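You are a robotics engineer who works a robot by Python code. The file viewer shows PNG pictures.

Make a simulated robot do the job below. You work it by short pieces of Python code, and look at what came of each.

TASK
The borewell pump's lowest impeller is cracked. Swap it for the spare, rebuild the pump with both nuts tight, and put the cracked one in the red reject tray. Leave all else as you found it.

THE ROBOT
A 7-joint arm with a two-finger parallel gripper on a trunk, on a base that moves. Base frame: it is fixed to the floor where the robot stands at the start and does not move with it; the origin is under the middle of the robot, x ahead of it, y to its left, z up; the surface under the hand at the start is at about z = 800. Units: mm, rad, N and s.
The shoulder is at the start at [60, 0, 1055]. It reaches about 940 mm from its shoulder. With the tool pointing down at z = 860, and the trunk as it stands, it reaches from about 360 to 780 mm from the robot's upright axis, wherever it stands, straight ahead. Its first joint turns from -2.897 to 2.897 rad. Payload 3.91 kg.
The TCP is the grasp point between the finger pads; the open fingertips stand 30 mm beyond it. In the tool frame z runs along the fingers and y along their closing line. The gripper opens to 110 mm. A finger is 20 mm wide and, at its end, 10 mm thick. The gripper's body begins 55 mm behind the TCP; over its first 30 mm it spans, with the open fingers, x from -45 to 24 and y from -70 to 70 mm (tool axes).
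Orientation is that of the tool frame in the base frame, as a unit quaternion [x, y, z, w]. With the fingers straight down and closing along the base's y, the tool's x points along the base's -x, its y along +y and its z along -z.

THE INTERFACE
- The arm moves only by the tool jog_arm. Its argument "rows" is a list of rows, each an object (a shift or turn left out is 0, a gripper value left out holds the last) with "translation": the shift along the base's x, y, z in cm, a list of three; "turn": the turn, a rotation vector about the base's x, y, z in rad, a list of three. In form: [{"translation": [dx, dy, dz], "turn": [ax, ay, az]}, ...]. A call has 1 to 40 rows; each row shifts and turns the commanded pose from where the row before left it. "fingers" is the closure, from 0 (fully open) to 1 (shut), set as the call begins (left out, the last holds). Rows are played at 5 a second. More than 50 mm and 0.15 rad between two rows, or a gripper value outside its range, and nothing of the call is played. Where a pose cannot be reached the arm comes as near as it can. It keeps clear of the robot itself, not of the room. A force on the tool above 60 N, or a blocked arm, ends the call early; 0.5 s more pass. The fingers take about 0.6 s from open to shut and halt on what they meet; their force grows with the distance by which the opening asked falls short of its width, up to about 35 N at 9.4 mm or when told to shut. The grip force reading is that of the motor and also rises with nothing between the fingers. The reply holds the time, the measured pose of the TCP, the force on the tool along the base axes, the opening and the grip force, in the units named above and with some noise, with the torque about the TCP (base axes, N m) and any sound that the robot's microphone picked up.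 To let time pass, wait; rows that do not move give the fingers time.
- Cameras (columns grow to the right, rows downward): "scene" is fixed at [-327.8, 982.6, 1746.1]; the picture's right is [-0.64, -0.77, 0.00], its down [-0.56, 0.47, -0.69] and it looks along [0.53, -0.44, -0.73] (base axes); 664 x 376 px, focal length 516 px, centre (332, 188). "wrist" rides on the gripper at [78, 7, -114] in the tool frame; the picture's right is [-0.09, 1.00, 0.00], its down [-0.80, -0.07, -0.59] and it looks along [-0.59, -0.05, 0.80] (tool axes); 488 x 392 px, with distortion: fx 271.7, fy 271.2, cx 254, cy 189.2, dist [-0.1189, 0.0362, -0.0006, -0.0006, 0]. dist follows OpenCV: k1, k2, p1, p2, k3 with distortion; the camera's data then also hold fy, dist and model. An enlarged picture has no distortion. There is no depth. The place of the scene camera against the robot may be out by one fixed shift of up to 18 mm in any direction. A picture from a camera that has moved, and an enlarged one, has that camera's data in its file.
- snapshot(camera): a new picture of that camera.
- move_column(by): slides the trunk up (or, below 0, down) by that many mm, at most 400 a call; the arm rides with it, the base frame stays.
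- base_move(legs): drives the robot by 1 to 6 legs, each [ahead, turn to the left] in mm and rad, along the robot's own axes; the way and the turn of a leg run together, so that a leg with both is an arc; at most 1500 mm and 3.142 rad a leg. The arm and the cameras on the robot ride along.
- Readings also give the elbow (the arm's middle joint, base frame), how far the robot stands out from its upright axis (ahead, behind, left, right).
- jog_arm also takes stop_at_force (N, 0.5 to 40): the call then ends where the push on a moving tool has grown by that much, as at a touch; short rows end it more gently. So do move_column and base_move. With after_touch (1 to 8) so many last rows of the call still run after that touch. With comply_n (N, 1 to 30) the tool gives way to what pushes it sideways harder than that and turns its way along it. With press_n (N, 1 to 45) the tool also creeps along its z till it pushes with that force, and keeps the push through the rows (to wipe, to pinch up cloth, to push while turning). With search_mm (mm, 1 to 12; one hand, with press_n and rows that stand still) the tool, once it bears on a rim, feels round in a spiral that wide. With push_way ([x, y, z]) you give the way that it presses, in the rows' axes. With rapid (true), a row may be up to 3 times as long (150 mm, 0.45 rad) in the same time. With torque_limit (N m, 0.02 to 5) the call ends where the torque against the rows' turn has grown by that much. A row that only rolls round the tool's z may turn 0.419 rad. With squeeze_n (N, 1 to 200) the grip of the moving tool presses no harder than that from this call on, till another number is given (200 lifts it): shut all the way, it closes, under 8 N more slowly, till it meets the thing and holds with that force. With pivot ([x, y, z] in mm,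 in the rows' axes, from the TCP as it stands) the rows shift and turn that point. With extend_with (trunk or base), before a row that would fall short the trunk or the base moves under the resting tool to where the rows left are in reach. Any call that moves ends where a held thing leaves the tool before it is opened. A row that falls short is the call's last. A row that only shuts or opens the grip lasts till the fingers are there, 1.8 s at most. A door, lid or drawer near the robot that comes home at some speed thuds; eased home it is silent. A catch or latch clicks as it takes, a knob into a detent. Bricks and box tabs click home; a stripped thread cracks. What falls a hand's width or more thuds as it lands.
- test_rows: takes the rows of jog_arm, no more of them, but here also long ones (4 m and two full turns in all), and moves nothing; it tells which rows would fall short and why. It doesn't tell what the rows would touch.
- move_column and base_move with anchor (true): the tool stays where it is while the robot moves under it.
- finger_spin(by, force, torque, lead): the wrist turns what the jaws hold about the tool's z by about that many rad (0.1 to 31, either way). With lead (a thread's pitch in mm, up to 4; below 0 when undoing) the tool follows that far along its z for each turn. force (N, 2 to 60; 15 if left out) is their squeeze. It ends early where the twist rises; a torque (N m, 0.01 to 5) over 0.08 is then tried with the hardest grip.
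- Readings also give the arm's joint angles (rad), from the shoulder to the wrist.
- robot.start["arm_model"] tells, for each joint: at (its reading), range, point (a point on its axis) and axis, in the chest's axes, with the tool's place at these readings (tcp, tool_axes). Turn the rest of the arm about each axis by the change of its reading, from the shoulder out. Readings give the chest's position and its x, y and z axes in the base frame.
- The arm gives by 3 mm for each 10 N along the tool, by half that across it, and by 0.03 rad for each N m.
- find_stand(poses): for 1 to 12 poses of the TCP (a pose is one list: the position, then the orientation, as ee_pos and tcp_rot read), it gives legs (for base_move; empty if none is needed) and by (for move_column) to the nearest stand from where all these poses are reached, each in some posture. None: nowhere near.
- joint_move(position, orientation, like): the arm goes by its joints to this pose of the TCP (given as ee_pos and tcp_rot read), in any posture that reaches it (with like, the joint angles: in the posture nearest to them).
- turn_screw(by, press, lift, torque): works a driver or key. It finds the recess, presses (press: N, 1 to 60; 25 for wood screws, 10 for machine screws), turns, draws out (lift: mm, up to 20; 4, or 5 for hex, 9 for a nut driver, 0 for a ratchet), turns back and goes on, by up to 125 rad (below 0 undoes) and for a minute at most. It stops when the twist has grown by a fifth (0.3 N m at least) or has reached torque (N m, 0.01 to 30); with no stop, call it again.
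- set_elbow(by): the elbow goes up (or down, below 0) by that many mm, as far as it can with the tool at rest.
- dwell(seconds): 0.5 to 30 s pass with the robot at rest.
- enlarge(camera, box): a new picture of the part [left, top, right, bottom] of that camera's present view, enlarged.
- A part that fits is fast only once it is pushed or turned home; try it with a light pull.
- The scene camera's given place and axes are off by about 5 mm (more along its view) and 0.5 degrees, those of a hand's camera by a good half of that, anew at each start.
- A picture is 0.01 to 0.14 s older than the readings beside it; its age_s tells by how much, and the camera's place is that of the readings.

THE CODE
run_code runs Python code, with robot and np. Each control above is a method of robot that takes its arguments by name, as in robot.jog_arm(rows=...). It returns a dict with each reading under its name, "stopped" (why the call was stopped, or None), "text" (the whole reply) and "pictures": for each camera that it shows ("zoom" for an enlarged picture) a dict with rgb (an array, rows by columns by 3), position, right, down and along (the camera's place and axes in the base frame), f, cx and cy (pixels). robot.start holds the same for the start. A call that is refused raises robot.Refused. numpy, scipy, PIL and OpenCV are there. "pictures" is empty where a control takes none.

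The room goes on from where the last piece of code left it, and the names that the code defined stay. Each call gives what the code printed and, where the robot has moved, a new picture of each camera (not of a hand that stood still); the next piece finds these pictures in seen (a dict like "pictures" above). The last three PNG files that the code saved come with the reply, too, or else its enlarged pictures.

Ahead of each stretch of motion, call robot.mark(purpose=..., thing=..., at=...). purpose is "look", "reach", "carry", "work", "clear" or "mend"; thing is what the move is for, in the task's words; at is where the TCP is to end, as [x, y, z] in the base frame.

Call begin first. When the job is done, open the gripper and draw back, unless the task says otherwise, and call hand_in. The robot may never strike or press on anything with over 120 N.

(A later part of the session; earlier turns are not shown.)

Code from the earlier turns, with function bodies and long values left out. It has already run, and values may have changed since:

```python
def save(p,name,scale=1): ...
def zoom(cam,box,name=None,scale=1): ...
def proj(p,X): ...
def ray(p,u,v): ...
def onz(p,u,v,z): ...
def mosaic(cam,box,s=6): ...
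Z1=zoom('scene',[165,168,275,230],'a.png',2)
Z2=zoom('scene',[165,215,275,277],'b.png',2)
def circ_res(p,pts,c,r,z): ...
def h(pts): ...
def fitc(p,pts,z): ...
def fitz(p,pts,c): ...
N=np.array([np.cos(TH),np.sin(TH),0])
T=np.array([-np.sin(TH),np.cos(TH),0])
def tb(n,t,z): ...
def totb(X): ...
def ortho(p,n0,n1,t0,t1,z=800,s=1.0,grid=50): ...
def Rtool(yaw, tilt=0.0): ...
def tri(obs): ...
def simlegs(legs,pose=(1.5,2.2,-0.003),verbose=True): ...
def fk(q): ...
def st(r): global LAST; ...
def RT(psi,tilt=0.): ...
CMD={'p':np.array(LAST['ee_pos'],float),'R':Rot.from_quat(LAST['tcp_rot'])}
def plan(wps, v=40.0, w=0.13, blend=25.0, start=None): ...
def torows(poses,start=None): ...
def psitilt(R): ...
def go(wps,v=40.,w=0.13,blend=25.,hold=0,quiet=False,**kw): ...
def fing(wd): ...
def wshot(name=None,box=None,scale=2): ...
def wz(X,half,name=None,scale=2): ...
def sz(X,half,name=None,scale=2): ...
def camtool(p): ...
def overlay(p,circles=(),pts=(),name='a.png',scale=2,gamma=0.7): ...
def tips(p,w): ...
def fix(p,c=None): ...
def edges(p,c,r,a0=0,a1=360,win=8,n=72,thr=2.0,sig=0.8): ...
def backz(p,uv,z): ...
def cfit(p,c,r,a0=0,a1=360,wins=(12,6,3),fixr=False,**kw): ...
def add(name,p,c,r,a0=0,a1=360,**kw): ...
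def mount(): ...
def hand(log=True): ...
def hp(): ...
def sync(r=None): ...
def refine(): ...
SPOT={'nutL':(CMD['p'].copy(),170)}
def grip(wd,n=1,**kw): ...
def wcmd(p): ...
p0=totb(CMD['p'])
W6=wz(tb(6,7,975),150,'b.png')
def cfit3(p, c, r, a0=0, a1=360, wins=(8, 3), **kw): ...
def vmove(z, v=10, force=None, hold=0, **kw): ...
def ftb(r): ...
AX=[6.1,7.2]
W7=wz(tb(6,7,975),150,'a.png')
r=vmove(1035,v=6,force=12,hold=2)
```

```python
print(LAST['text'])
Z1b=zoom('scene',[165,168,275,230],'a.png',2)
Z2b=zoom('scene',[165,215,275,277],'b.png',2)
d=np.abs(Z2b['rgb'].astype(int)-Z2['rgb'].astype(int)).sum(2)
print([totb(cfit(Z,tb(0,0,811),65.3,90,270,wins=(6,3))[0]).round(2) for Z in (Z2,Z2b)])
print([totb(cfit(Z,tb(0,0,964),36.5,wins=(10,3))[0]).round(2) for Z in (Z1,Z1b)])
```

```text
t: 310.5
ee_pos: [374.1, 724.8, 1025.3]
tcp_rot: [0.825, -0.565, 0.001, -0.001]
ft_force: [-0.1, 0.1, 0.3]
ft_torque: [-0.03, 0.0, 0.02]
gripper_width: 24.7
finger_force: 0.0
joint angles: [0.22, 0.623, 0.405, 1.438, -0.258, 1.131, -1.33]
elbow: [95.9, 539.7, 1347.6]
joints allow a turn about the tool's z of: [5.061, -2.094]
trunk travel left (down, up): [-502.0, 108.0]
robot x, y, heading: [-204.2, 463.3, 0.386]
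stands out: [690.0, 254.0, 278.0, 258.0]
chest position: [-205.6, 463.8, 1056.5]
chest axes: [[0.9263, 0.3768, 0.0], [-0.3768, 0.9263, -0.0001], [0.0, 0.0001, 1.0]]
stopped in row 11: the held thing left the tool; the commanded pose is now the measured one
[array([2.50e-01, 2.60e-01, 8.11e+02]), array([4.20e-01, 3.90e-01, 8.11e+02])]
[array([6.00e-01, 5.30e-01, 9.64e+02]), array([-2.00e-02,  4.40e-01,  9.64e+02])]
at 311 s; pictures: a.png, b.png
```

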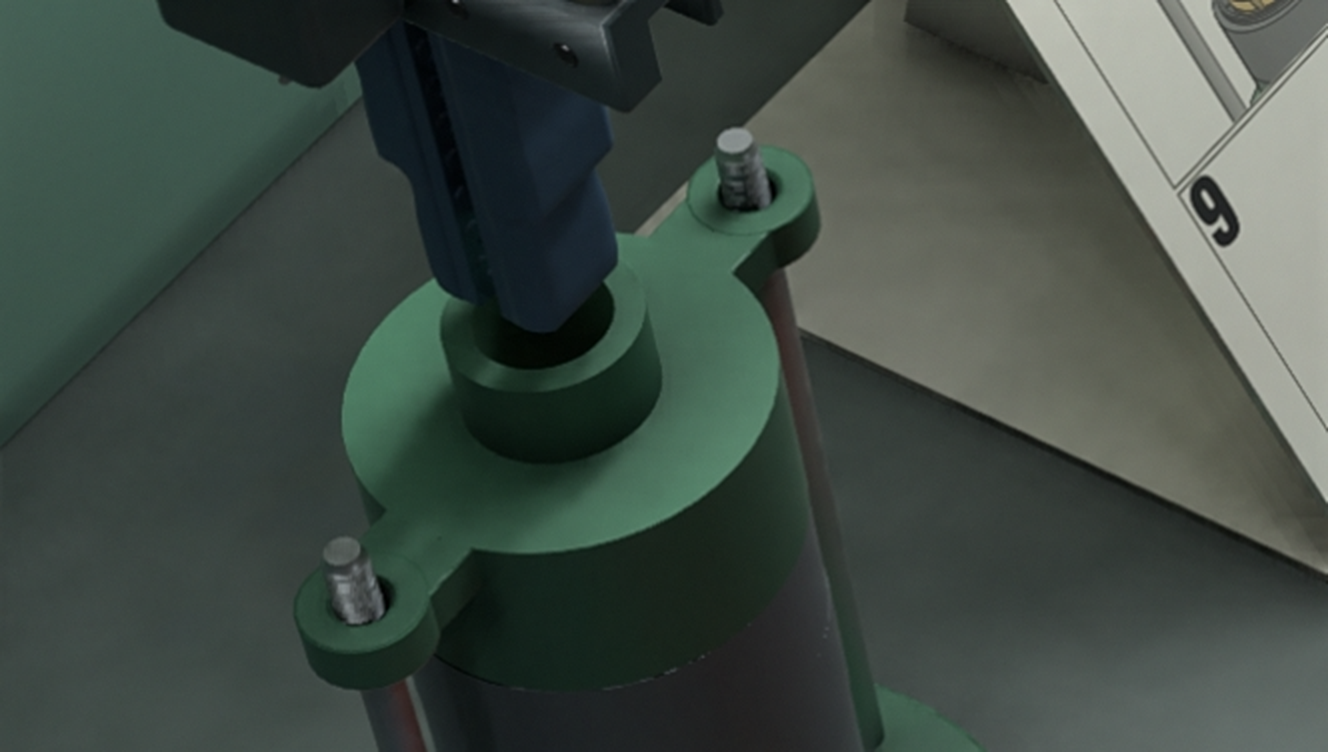

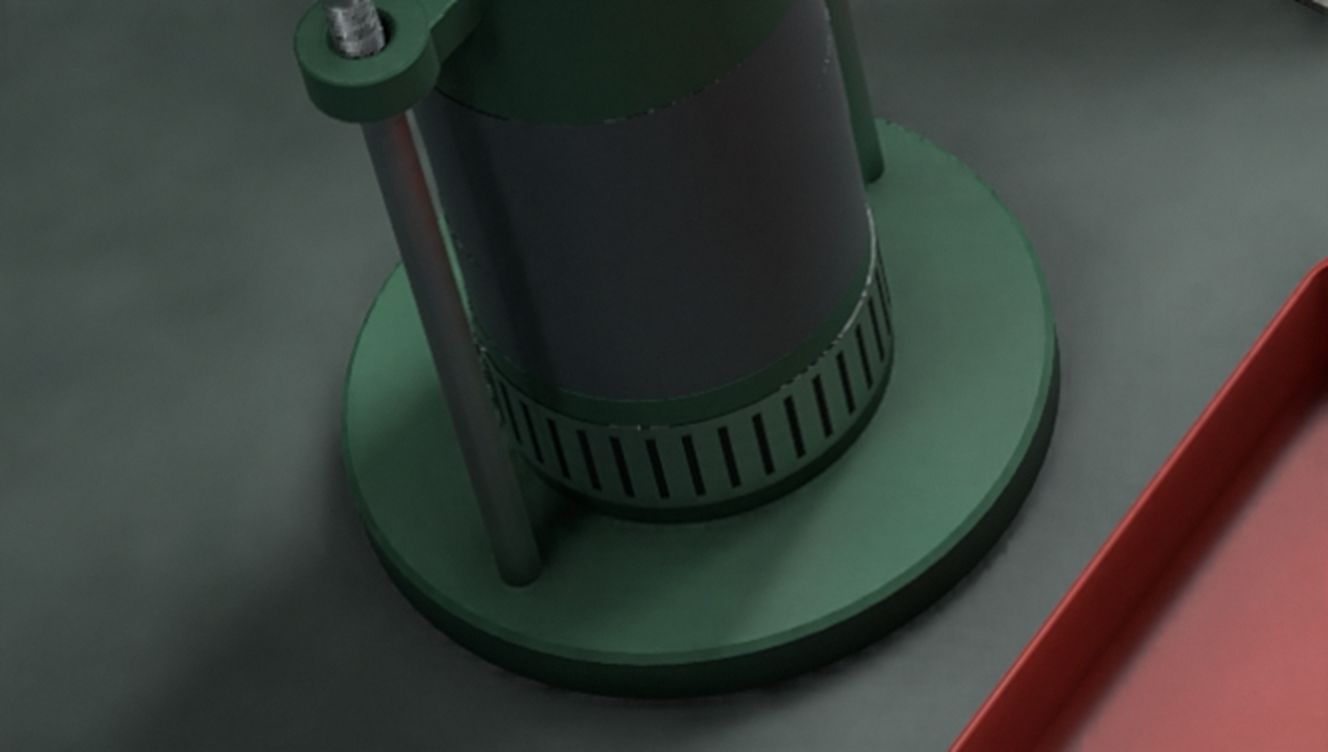

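```python
sync();print(totb(CMD['p']))
robot.mark(purpose='mend',thing='pump head',at=tb(*AX,969).tolist())
r=go([(tb(*AX,1018),RT(90))],v=4,fingers=fing(90),squeeze_n=200,hold=1)
refine()
W6=wz(tb(6,7,975),150,'b.png')
X=totb(cfit3(fix(wcmd(W6)),tb(6,7,965.7),36.6)[0]);print(X)
r=go([(tb(X[0],X[1],969),RT(90))],v=20)
r=grip(0,3);print(ftb(r))
W7=wz(tb(6,7,975),150);HEAD0=wcmd(W7);print(totb(cfit3(fix(HEAD0),tb(6,7,966),36.6)[0]))
r=vmove(973,v=2,hold=3)
W8=wz(tb(6,7,975),150,'a.png');print(totb(cfit3(fix(wcmd(W8)),tb(6,7,968),36.6)[0]))
sz(tb(0,0,950),50,'b.png');
```

```text
[   5.57824775    7.7732798  1024.84247556]
t 312.1 stop None | tb [   5.7    8.  1018.3] F [-0.8, -0.2, 0.4] M [0.0, 0.02, -0.03] w 89.1 ff 0.0
   q [0.22, 0.632, 0.401, 1.445, -0.262, 1.117, -1.328] base [-204.2, 463.3, 0.386]
   > joints allow a turn about the tool's z of: [5.061, -2.094]
   err [-0.4  0.8  0.3] psi,tilt,roll [8.988e+01 3.000e-02 1.600e-01] F tb [-0.8  0.1  0.4]
   cmd now [   5.89    7.52 1018.2 ] [8.996e+01 4.000e-02 7.000e-02] n 2
[  5.79308397   6.40882254 967.3913376 ]
t 313.6 stop None | tb [  4.8   6.8 968.8] F [0.0, -0.2, -0.1] M [0.0, 0.0, -0.02] w 89.1 ff 0.0
   q [0.213, 0.682, 0.384, 1.504, -0.284, 1.009, -1.311] base [-204.2, 463.3, 0.386]
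   > joints allow a turn about the tool's z of: [5.236, -2.094]
   err [-1.   0.4 -0.2] psi,tilt,roll [8.988e+01 3.000e-02 1.600e-01] F tb [-0.1 -0.2 -0.1]
t 314.5 stop None | tb [  5.9   6.6 968.3] F [0.3, -0.1, 0.7] M [-0.01, 0.02, 0.03] w 72.8 ff 35.2
   q [0.213, 0.684, 0.382, 1.501, -0.284, 1.009, -1.311] base [-204.2, 463.3, 0.386]
   > mean force: [0.28, 0.19, 0.2]
   > joints allow a turn about the tool's z of: [5.236, -2.094]
[0.3 0.1 0.2]
[  5.92141445   6.22083407 967.10433529]
t 316.0 stop None | tb [  5.2   7.3 970. ] F [-0.7, 0.3, -6.3] M [-0.03, 0.01, 0.0] w 72.8 ff 34.8
   q [0.213, 0.682, 0.384, 1.499, -0.284, 1.014, -1.311] base [-204.2, 463.3, 0.386]
   > mean force: [-0.16, 0.11, -5.77]
   > joints allow a turn about the tool's z of: [5.236, -2.094]
   cmd [  5.79   6.41 973.  ] F tb [-0.1  0.2 -5.8]
[  5.90916029   6.24313985 971.07143644]
at 316 s; pictures: scene, wrist, a.png, b.png
```

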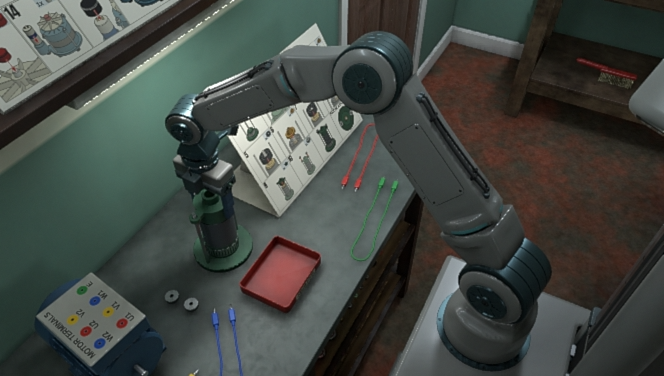

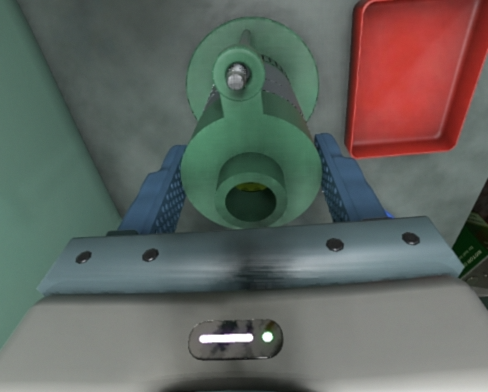

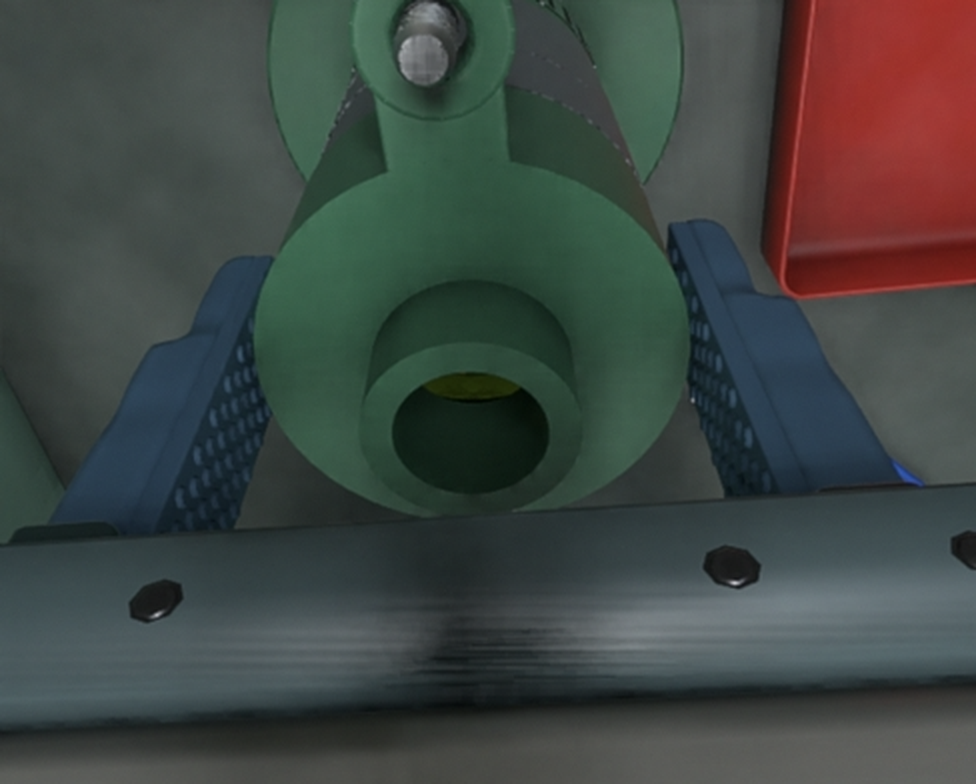

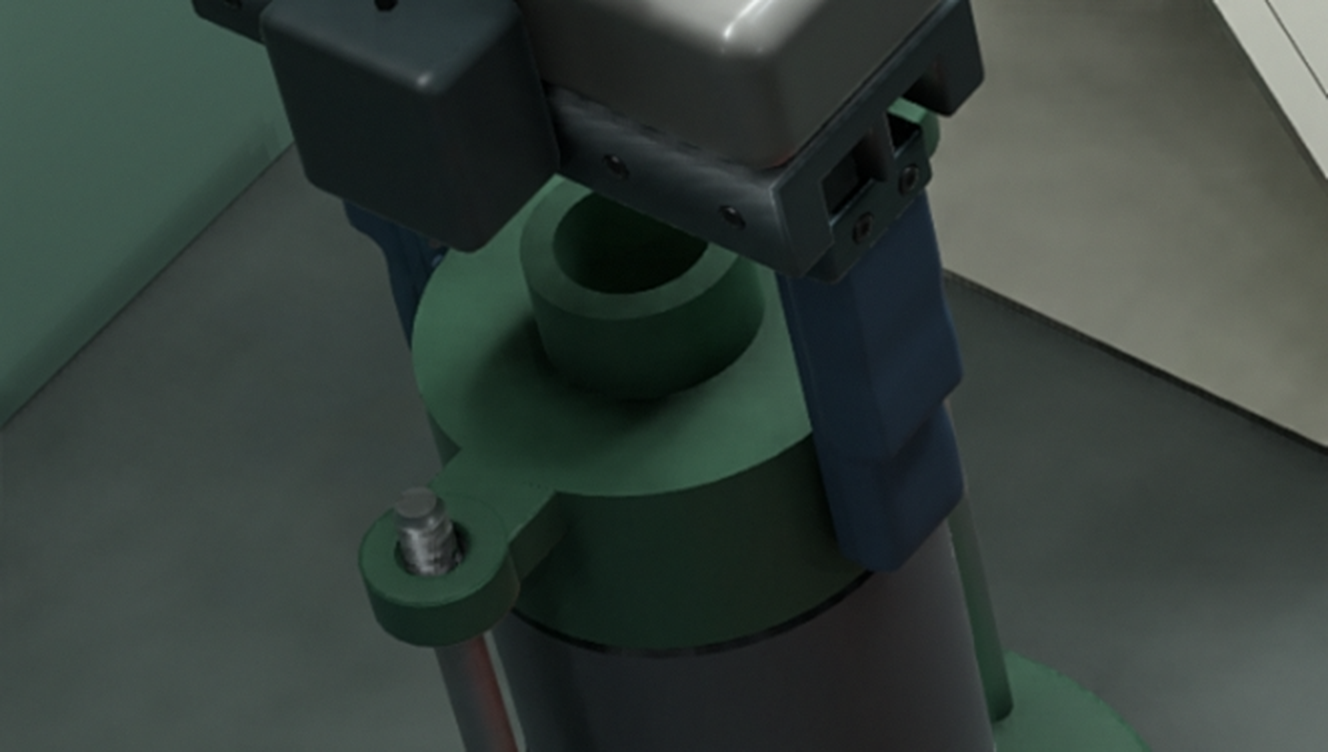

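```python
def inhand(z,r=36.6,name=None,half=150,c=None,**kw):
    # where a level circle lies from the TCP, in bench axes (relative measure)
    X0=CMD['p']+[0,0,z] if c is None else c
    p=wz(X0,half,name);X,g=cfit3(fix(wcmd(p)),X0,r,**kw);d=X-CMD['p'];d=np.array([d@N,d@T,d[2]]);print('   in hand',d.round(2),g);return d
inhand(-2)
r=st(robot.dwell(seconds=2))
inhand(-2);
```

```text
in hand [ 0.12 -0.18 -1.89] (58, 63)
t 318.0 stop None | tb [  5.2   7.3 969.9] F [0.5, -0.4, -5.6] M [-0.01, 0.01, -0.01] w 72.8 ff 34.8
   q [0.213, 0.682, 0.384, 1.499, -0.284, 1.014, -1.311] base [-204.2, 463.3, 0.386]
   > mean force: [0.12, 0.09, -5.93]
   in hand [ 0.12 -0.17 -1.89] (58, 62)
at 318 s; pictures: scene, wrist, 158_zoom.png, 161_zoom.png
```

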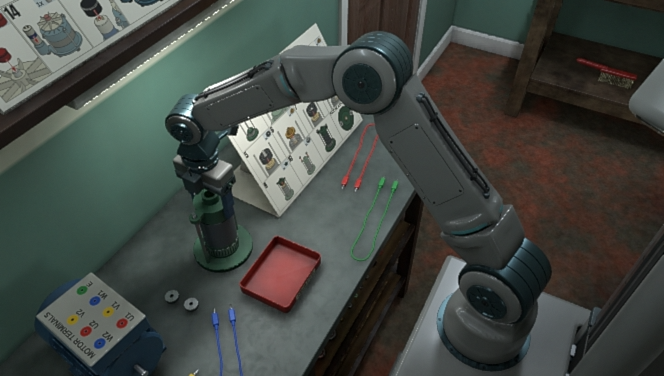

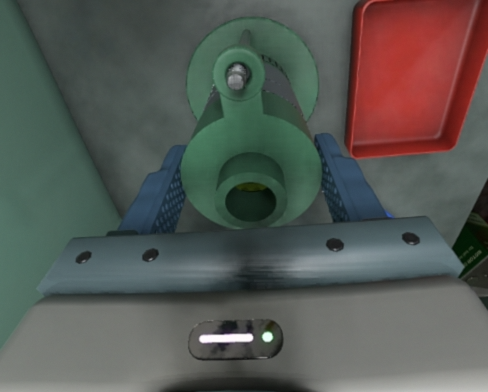

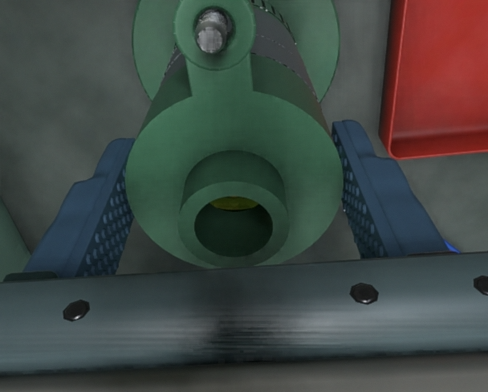

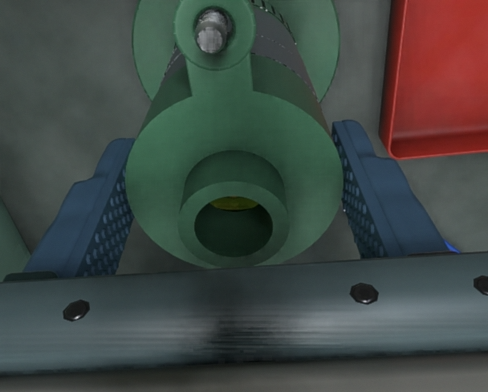

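```python
robot.mark(purpose='carry',thing='pump head',at=tb(105,140,840).tolist())
r=vmove(985,v=4,hold=2)
d=inhand(-2,name='a.png')
if abs(d[2]+1.9)<0.5 and ftb(r)[2]>-8:
    r=vmove(1000,v=4,hold=2)
    d=inhand(-2,name='a.png')
sz(tb(0,0,965),50,'b.png');
```

```text
t 319.5 stop None | tb [  6.7   5.9 984.1] F [0.2, -0.4, -5.5] M [-0.03, 0.02, 0.0] w 72.8 ff 35.4
   q [0.216, 0.667, 0.389, 1.484, -0.276, 1.044, -1.318] base [-204.2, 463.3, 0.386]
   > mean force: [0.03, -0.11, -5.94]
   > joints allow a turn about the tool's z of: [5.236, -2.094]
   cmd [  5.79   6.41 985.  ] F tb [-0.  -0.1 -5.9]
   in hand [ 0.11 -0.16 -1.91] (58, 65)
t 321.2 stop None | tb [  4.7   6.  999.8] F [0.0, -0.2, -6.1] M [-0.03, -0.03, 0.0] w 72.8 ff 34.7
   q [0.218, 0.649, 0.394, 1.47, -0.269, 1.075, -1.323] base [-204.2, 463.3, 0.386]
   > mean force: [-0.06, -0.19, -6.36]
   > joints allow a turn about the tool's z of: [5.236, -2.094]
   cmd [   5.79    6.41 1000.  ] F tb [-0.1 -0.2 -6.4]
   in hand [ 0.13 -0.19 -1.88] (59, 61)
at 321 s; pictures: scene, wrist, a.png, b.png
```

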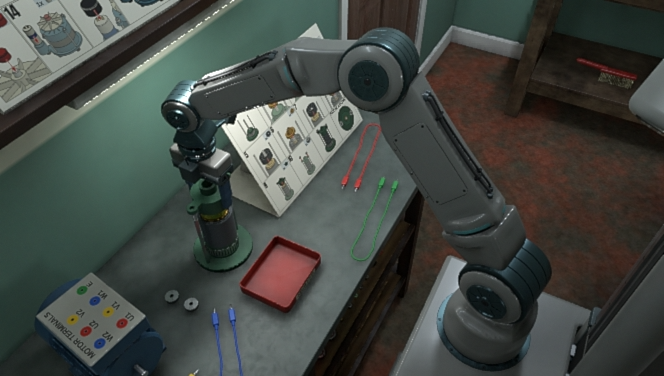

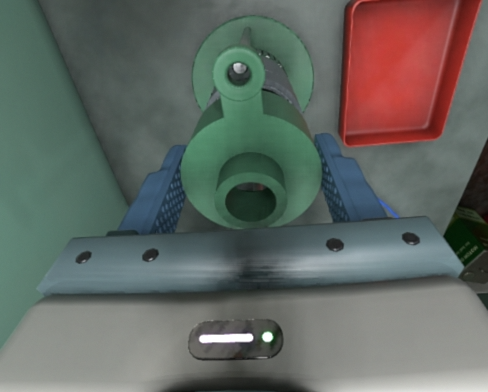

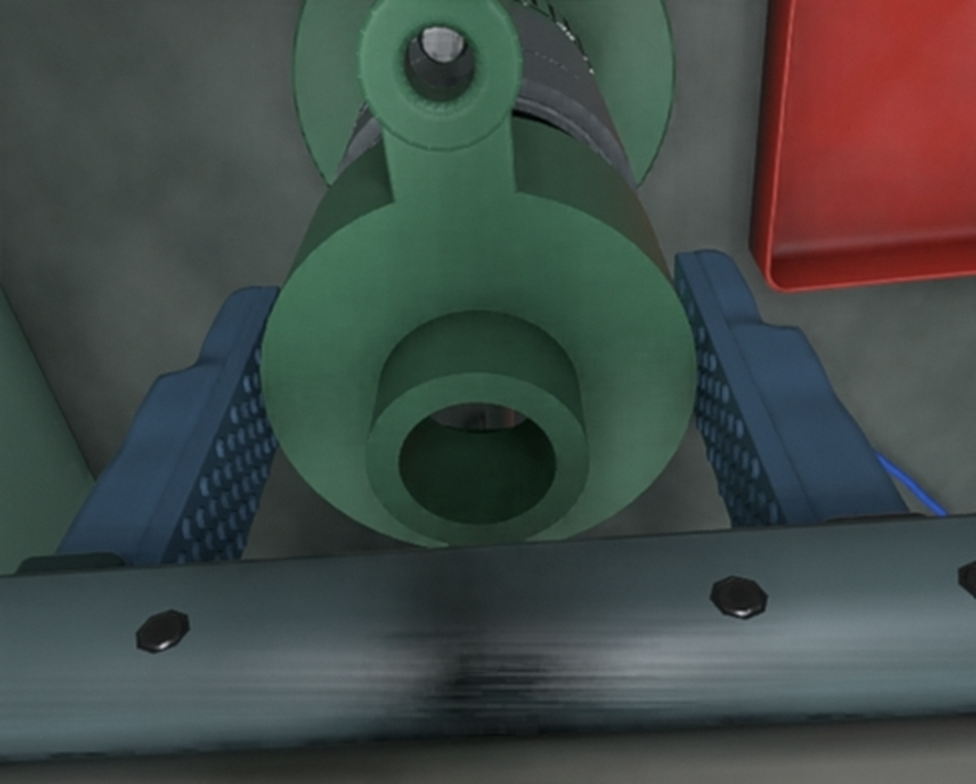

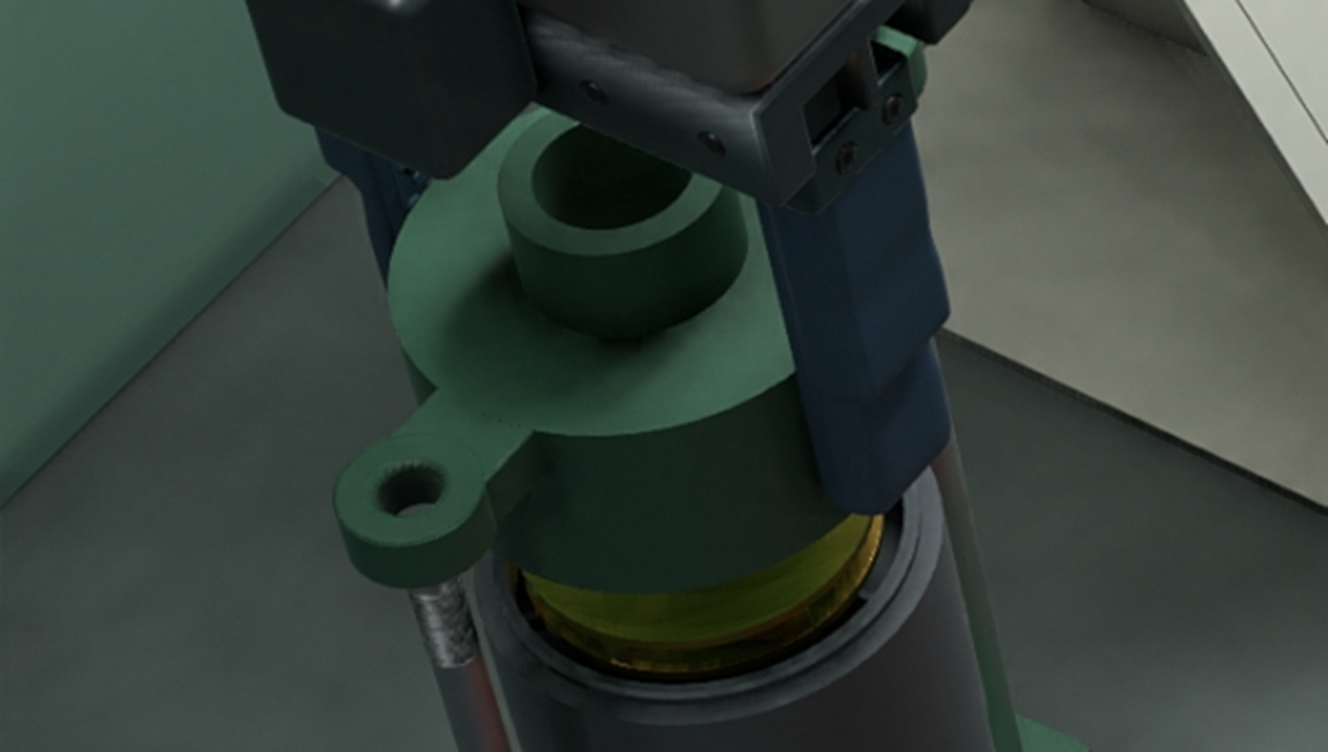

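```python
HEAD_SEAT=(CMD['p'].copy(),969.)
p0=totb(CMD['p'])
r=go([(tb(p0[0],p0[1],1032),RT(90)),(tb(35,140,1022),RT(90)),(tb(105,140,900),RT(90)),(tb(105,140,850),RT(90))],v=22,blend=20,hold=2)
refine()
inhand(-2,name='a.png')
r=vmove(833,v=2.5,force=6,hold=0)
d=inhand(-2,name='a.png')
sz(tb(100,140,830),50,'b.png');
```

```text
t 325.5 stop None | tb [105.1 140.8 848.6] F [-0.3, 0.1, -5.7] M [0.01, 0.01, 0.0] w 72.8 ff 35.2
   q [-0.091, 1.171, 0.337, 0.883, -0.347, 1.129, -1.176] base [-204.2, 463.3, 0.386]
   > mean force: [-0.02, 0.07, -6.27]
   > joints allow a turn about the tool's z of: [4.538, -1.92]
   err [ 0.1  0.8 -1.4] psi,tilt,roll [8.988e+01 3.000e-02 1.600e-01] F tb [-0.2  0.2 -5.7]
   cmd now [105.17 140.36 849.69] [8.996e+01 2.000e-02 5.000e-02] n 3
   in hand [ 0.18 -0.11 -1.85] (54, 60)
t 327.7 stop stopped in row 8: the force on the tool changed by as much as was asked; the commanded pose now lies on the row's line, as far along as the tool got | tb [104.4 140.5 838.4] F [0.4, 0.6, -4.6] M [0.03, -0.02, 0.01] w 72.8 ff 34.9
   q [-0.091, 1.185, 0.335, 0.887, -0.349, 1.114, -1.176] base [-204.2, 463.3, 0.386]
   > joints allow a turn about the tool's z of: [4.538, -1.92]
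   > stopped in row 8: the force on the tool changed by as much as was asked; the commanded pose now lies on the row's line, as far along as the tool got
   cmd [105.17 140.36 839.28] F tb [ 0.6  0.4 -4.6]
   in hand [ 0.21 -0.17 -1.78] (54, 60)
at 328 s; pictures: scene, wrist, a.png, b.png
```

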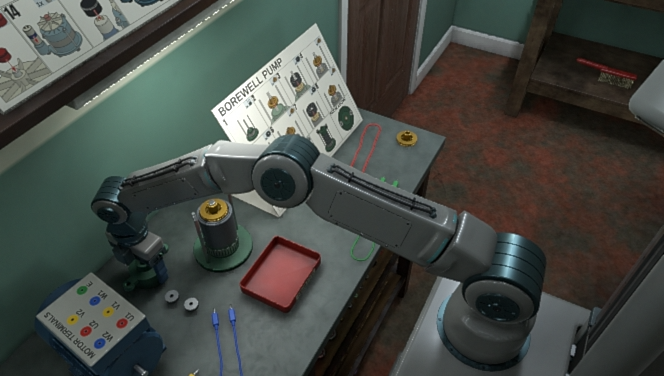

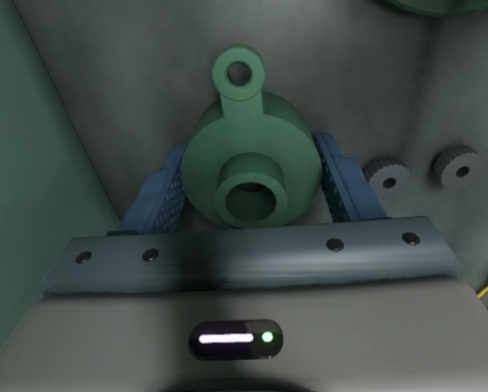

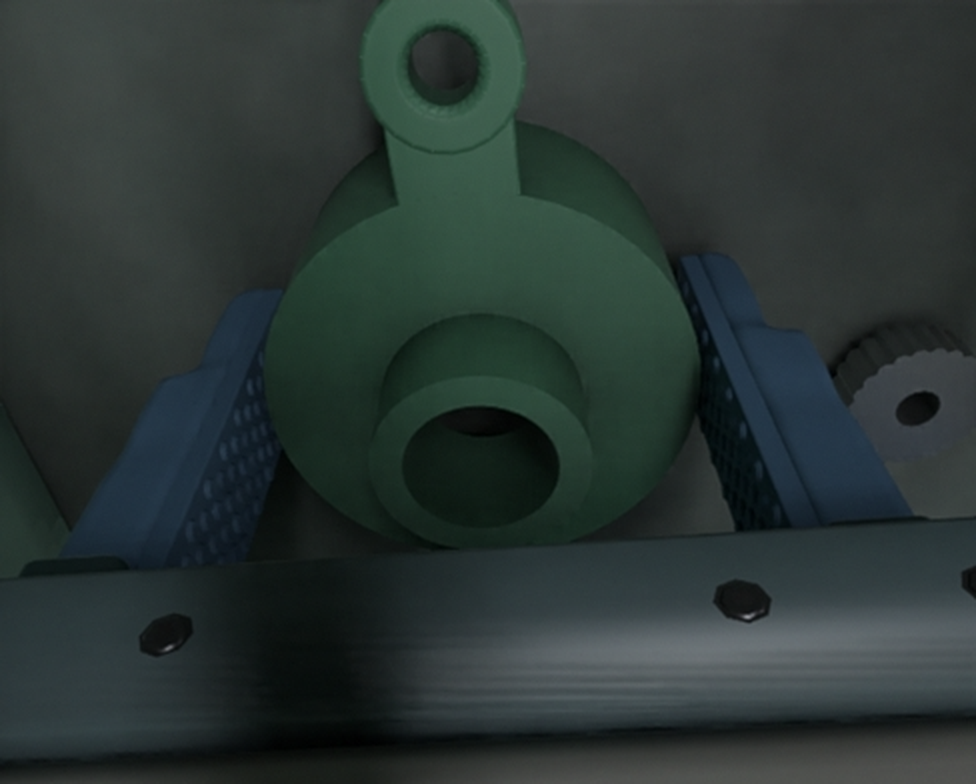

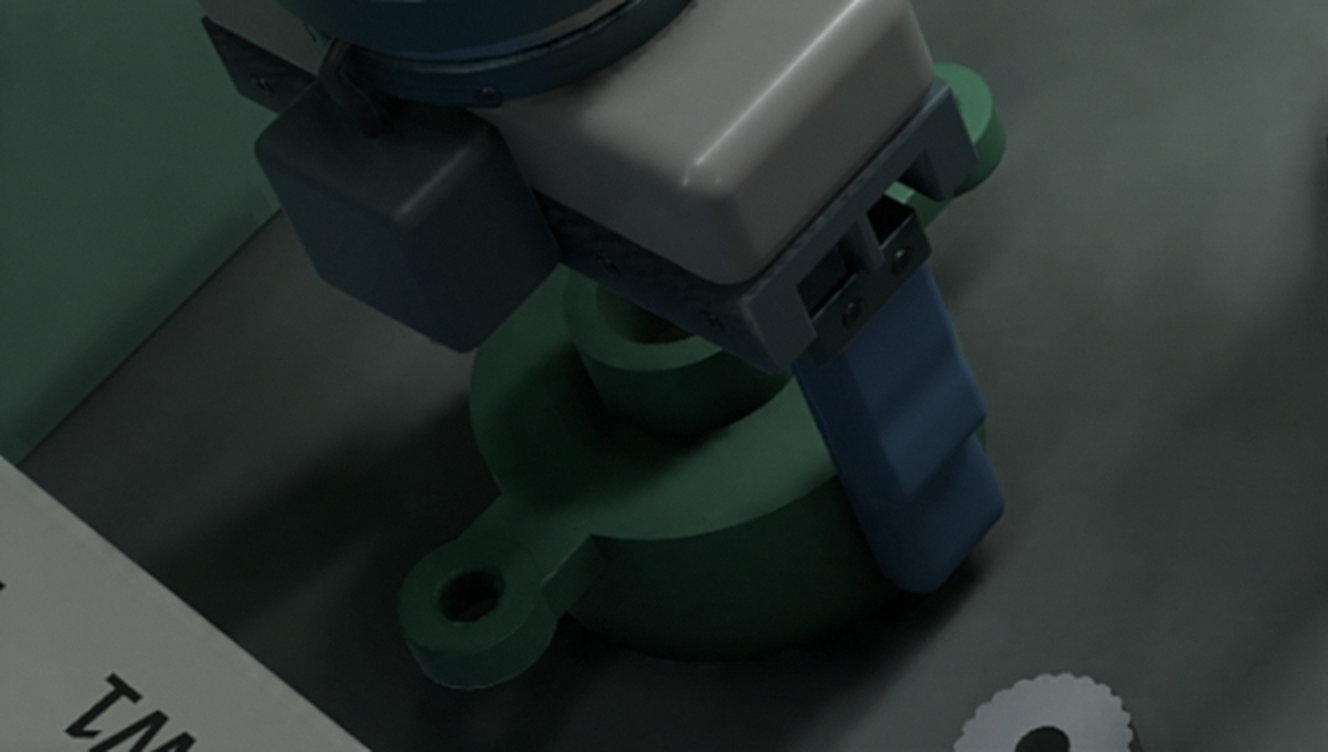

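```python
SPOT['head']=(CMD['p'].copy(),90)
robot.mark(purpose='clear',thing='pump head',at=tb(105,140,910).tolist())
grip(88)
p0=totb(CMD['p'])
robot.mark(purpose='reach',thing='top impeller',at=tb(*AX,972).tolist())
r=go([(tb(p0[0],p0[1],915),RT(90)),(tb(45,125,1025),RT(90)),(tb(*AX,1028),RT(90)),(tb(*AX,1005),RT(90))],v=38,blend=20,hold=2)
refine()
W9=wz(tb(6,7,950),90,'a.png')
sz(tb(0,0,940),45,'b.png');
```

```text
t 328.2 stop None | tb [104.7 140.6 838.5] F [-0.1, 0.7, 0.1] M [0.04, -0.02, 0.03] w 87.8 ff 0.1
   q [-0.091, 1.189, 0.335, 0.881, -0.349, 1.115, -1.176] base [-204.2, 463.3, 0.386]
   > mean force: [-0.04, -0.14, -1.49]
   > joints allow a turn about the tool's z of: [4.538, -1.92]
t 330.9 stop None | tb [   4.4    7.  1004. ] F [-0.3, -0.3, -0.3] M [-0.02, 0.0, 0.03] w 87.8 ff 0.0
   q [0.209, 0.644, 0.38, 1.457, -0.251, 1.093, -1.337] base [-204.2, 463.3, 0.386]
   > mean force: [0.21, 0.04, 0.0]
   > joints allow a turn about the tool's z of: [5.236, -2.094]
   err [-1.7 -0.2 -1. ] psi,tilt,roll [89.97 -0.12 -0.22] F tb [-0.4 -0.2 -0.3]
   cmd now [   5.74    7.02 1004.83] [ 8.999e+01 -1.000e-02 -6.000e-02] n 4
at 331 s; pictures: scene, wrist, a.png, b.png
```

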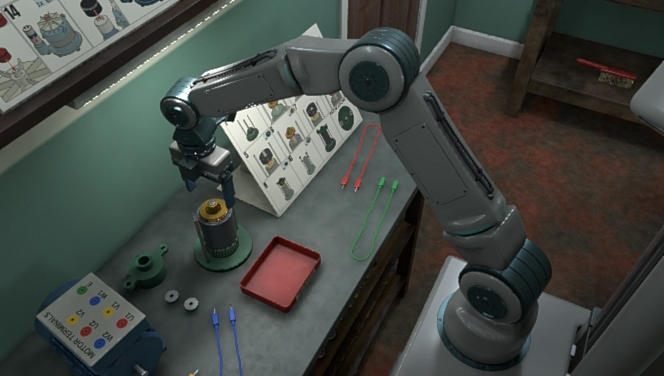

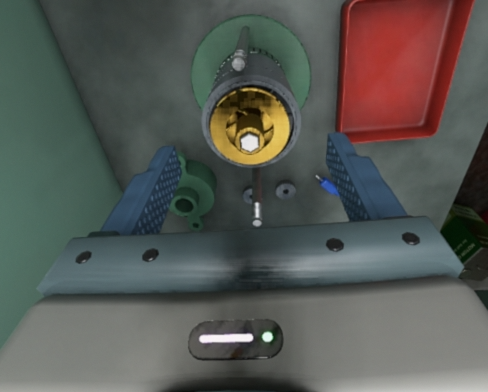

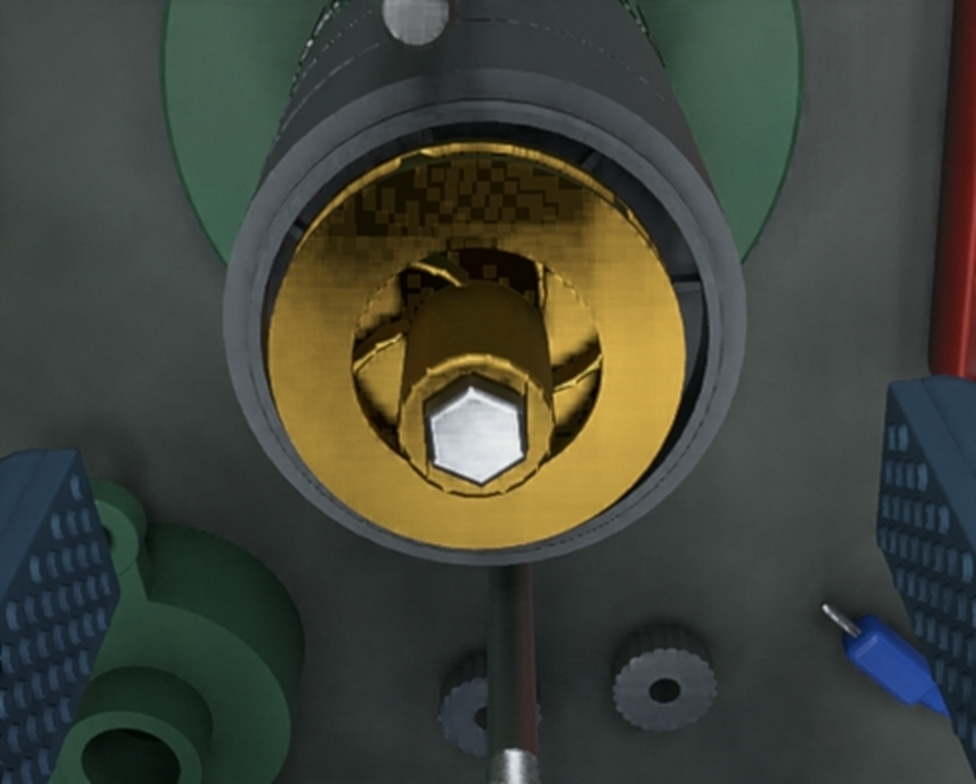

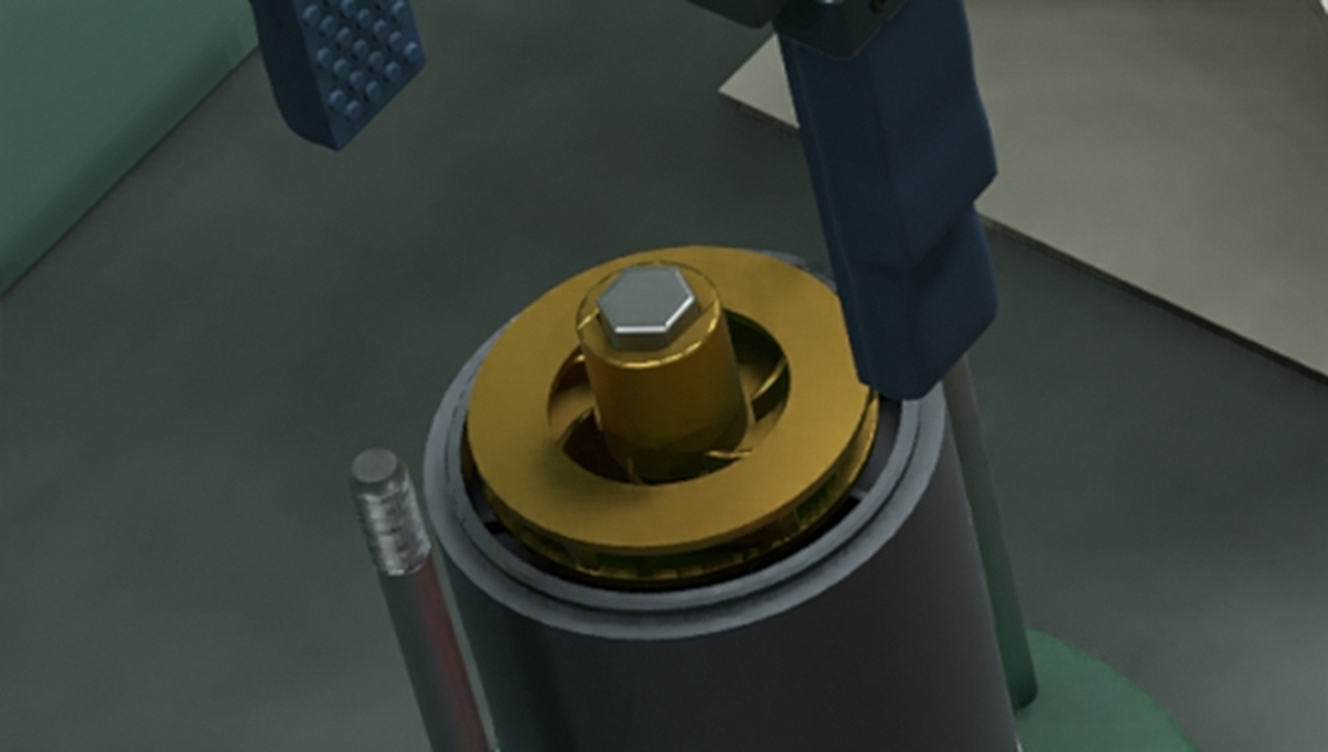

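```python
S4=sz(tb(0,0,940),45)
c0=tb(0.4,0.4,0)[:2]
def zat(p,u,v,c):
    d=ray(p,u,v);s=((c-p['position'][:2])@d[:2])/(d[:2]@d[:2]);X=p['position']+s*d;return round(X[2],1),round(np.linalg.norm(X[:2]-c),2)
print('shaft top',zat(S4,*h([(647,298)])[0],c0),'rod L',zat(S4,*h([(375,465)])[0],tb(0.4,53.5,0)[:2]))
for nm,z,rr,a0,a1 in (('disc',938,28,0,360),('eye',938,16.5,60,260),('hub',954,9.6,0,360),('shoulder',928,37,60,230)):
    c,r2,uv,g=cfit(S4,tb(0.4,0.4,z),rr,a0,a1,wins=(8,3));cc=proj(S4,c);print(nm,totb(c).round(2),round(r2,2),g,zat(S4,*cc,c0))
q=fix(wcmd(W9))
for nm,z,rr,a0,a1 in (('disc',939,28,0,360),('eye',939,16.5,150,390),('shoulder',929,37,0,360)):
    c,r2,uv,g=cfit(q,tb(6,7,z),rr,a0,a1,wins=(8,3));print(nm,totb(c).round(2),round(r2,2),g,totb(cfit3(q,tb(6,7,z),rr,a0,a1)[0]).round(2))
hx=h([(472,386),(524,408),(526,458),(482,486),(430,464),(426,414)])
P=np.array([totb(onz(q,u,v,959)) for u,v in hx])[:,:2];c=P.mean(0);print(c,np.hypot(*(P-c).T).round(1),(np.degrees(np.arctan2(*(P-c).T[::-1]))%60).round(1))
```

```text
shaft top (np.float64(957.0), np.float64(0.04)) rod L (np.float64(975.9), np.float64(0.17))
disc [-1.00e-02  1.30e+00  9.38e+02] 27.99 (63, 68) (np.float64(937.1), np.float64(0.38))
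eye [-2.00e-02  1.29e+00  9.38e+02] 16.91 (70, 71) (np.float64(937.1), np.float64(0.38))
hub [2.00e-01 1.05e+00 9.54e+02] 9.53 (50, 54) (np.float64(953.4), np.float64(0.35))
shoulder [-3.80e-01  8.40e-01  9.28e+02] 36.52 (71, 71) (np.float64(927.1), np.float64(0.2))
disc [  7.39   7.24 939.  ] 28.32 (57, 63) [  7.28   6.34 941.04]
eye [  7.38   7.31 939.  ] 17.05 (61, 67) [  7.06   4.7  944.86]
shoulder [  6.43   7.81 929.  ] 36.98 (71, 71) [  6.43   7.86 928.88]
[7.1448994  7.21581354] [6.8 7.  6.9 7.  7.1 7. ] [29.2 28.5 29.2 30.  27.7 28.6]
at 331 s; pictures: 188_zoom.png
```

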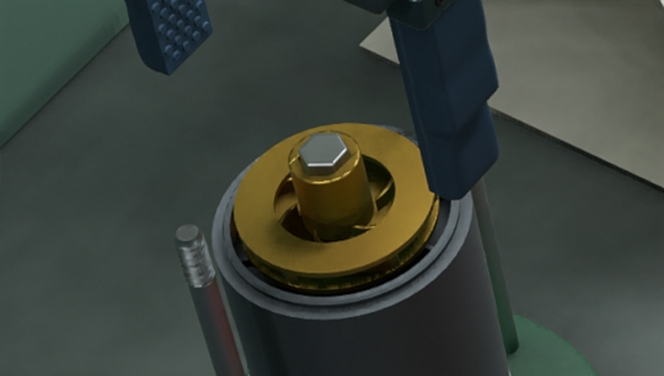

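```python
def HZ(H): return 832.5+H     # commanded z for fingertips H above the bench
def zc(H): return 801.4+H     # height in the wrist camera's model
r=go([(tb(7.2,6.9,HZ(143)),RT(90))],v=12,fingers=fing(32))
robot.mark(purpose='carry',thing='top impeller',at=tb(-200,-250,845).tolist())
r=grip(0,3);print(ftb(r))
IMP={}
p=wz(CMD['p']-[0,0,30],75,'a.png');IMP['ref4']=wcmd(p)
d=inhand(-34,28,half=90,a0=190,a1=350)
r=vmove(HZ(143)+8,v=4,hold=2)
d=inhand(-34,28,half=90,a0=190,a1=350,name='b.png')
```

```text
t 332.0 stop None | tb [  6.5   7.  974.9] F [-0.6, 0.4, 0.5] M [-0.02, -0.01, -0.02] w 32.1 ff 0.1
   q [0.202, 0.682, 0.368, 1.482, -0.265, 1.033, -1.328] base [-204.2, 463.3, 0.386]
   > joints allow a turn about the tool's z of: [5.236, -2.094]
   err [-0.7  0.1 -0.6] psi,tilt,roll [90.04 -0.15 -0.38] F tb [-0.4  0.6  0.5]
t 333.0 stop None | tb [  6.3   7.1 974.9] F [-0.1, -0.5, -0.5] M [-0.04, 0.0, -0.01] w 18.7 ff 35.0
   q [0.202, 0.682, 0.368, 1.48, -0.265, 1.035, -1.328] base [-204.2, 463.3, 0.386]
   > mean force: [-0.5, -0.36, 0.12]
   > joints allow a turn about the tool's z of: [5.236, -2.094]
[-0.6 -0.2  0.1]
   in hand [  0.25  -0.43 -37.52] (54, 59)
t 334.3 stop None | tb [  7.7   7.3 982.5] F [-1.1, -0.2, -0.6] M [0.0, -0.02, -0.02] w 18.7 ff 35.0
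   q [0.204, 0.672, 0.372, 1.473, -0.262, 1.051, -1.33] base [-204.2, 463.3, 0.386]
   > mean force: [0.23, -0.39, -1.11]
   > joints allow a turn about the tool's z of: [5.236, -2.094]
   cmd [  7.2   6.9 983.5] F tb [ 0.1 -0.4 -1.1]
   in hand [  0.26  -0.7  -36.66] (57, 59)
at 334 s; pictures: scene, wrist, a.png, b.png
```

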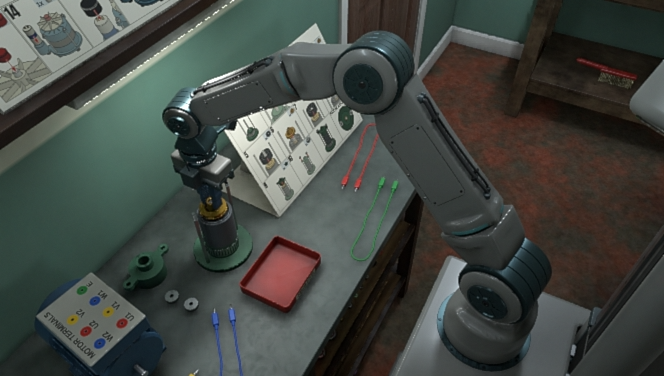

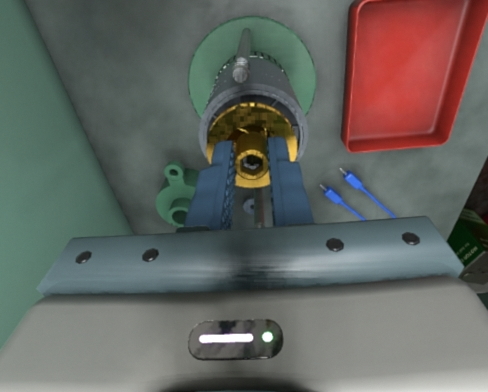

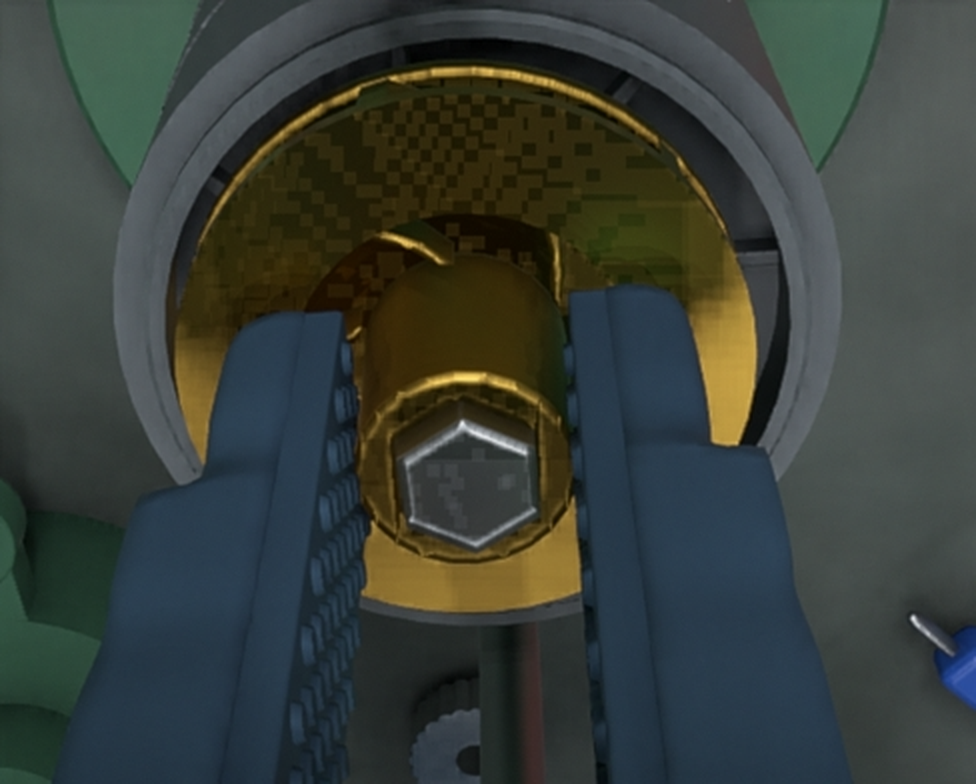

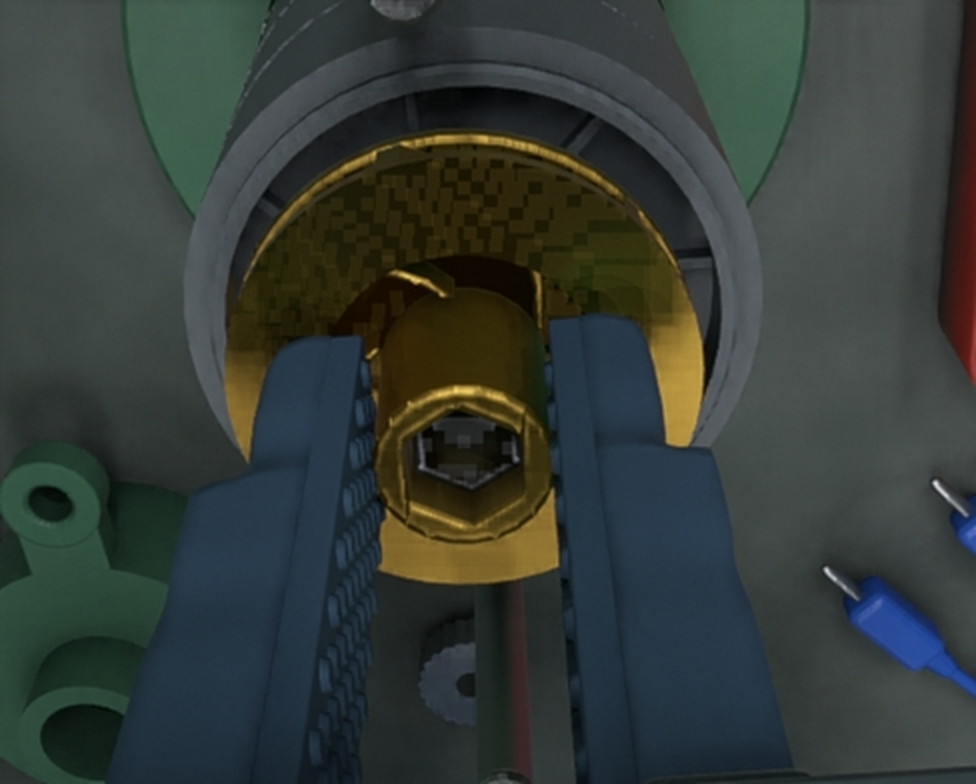

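```python
SEAT={'imp4':CMD['p'].copy()-[0,0,8]}
def carry_out(spot,zlift,zset,psi=90,force=2.5):
    p0=totb(CMD['p'])
    r=go([(tb(p0[0],p0[1],zlift),None),(tb(spot[0],spot[1],zlift-25),RT(psi)),(tb(spot[0],spot[1],zset+6),RT(psi))],v=36,blend=16,hold=1)
    r=vmove(zset-5,v=2,force=force);return r
r=vmove(HZ(143)+36,v=10)
robot.mark(purpose='carry',thing='top impeller',at=tb(-197,-255,845).tolist())
carry_out((-197,-255),HZ(143)+62,HZ(13))
d=inhand(-34,28,half=90,a0=190,a1=350,name='b.png')
```

```text
t 335.8 stop None | tb [   7.4    7.1 1010.2] F [-0.3, -0.2, -1.1] M [0.0, -0.04, 0.01] w 18.7 ff 35.4
   q [0.208, 0.642, 0.38, 1.442, -0.25, 1.112, -1.34] base [-204.2, 463.3, 0.386]
   > joints allow a turn about the tool's z of: [5.236, -2.094]
   cmd [   7.2    6.9 1011.5] F tb [-0.4 -0.1 -1.1]
t 339.5 stop None | tb [-197.3 -254.   852.4] F [0.7, -0.1, -0.6] M [-0.03, -0.03, 0.0] w 18.7 ff 34.9
   q [0.74, 0.6, 0.206, 2.073, -0.253, 0.496, -1.902] base [-204.2, 463.3, 0.386]
   > joints allow a turn about the tool's z of: [6.109, -1.92]
   err [-0.3  1.   0.9] psi,tilt,roll [ 9.003e+01  3.000e-02 -2.500e-01] F tb [ 0.6 -0.3 -0.6]
t 341.2 stop stopped in row 6: the force on the tool changed by as much as was asked; the commanded pose now lies on the row's line, as far along as the tool got | tb [-195.9 -254.5  844.8] F [-0.1, -0.3, 0.8] M [-0.02, 0.01, 0.03] w 18.7 ff 35.6
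   q [0.735, 0.621, 0.201, 2.068, -0.258, 0.482, -1.895] base [-204.2, 463.3, 0.386]
   > joints allow a turn about the tool's z of: [6.109, -1.92]
   > stopped in row 6: the force on the tool changed by as much as was asked; the commanded pose now lies on the row's line, as far along as the tool got
   cmd [-197.   -255.    844.58] F tb [-0.2 -0.2  0.8]
   in hand [  0.1   -0.27 -33.7 ] (61, 64)
at 341 s; pictures: scene, wrist, b.png
```

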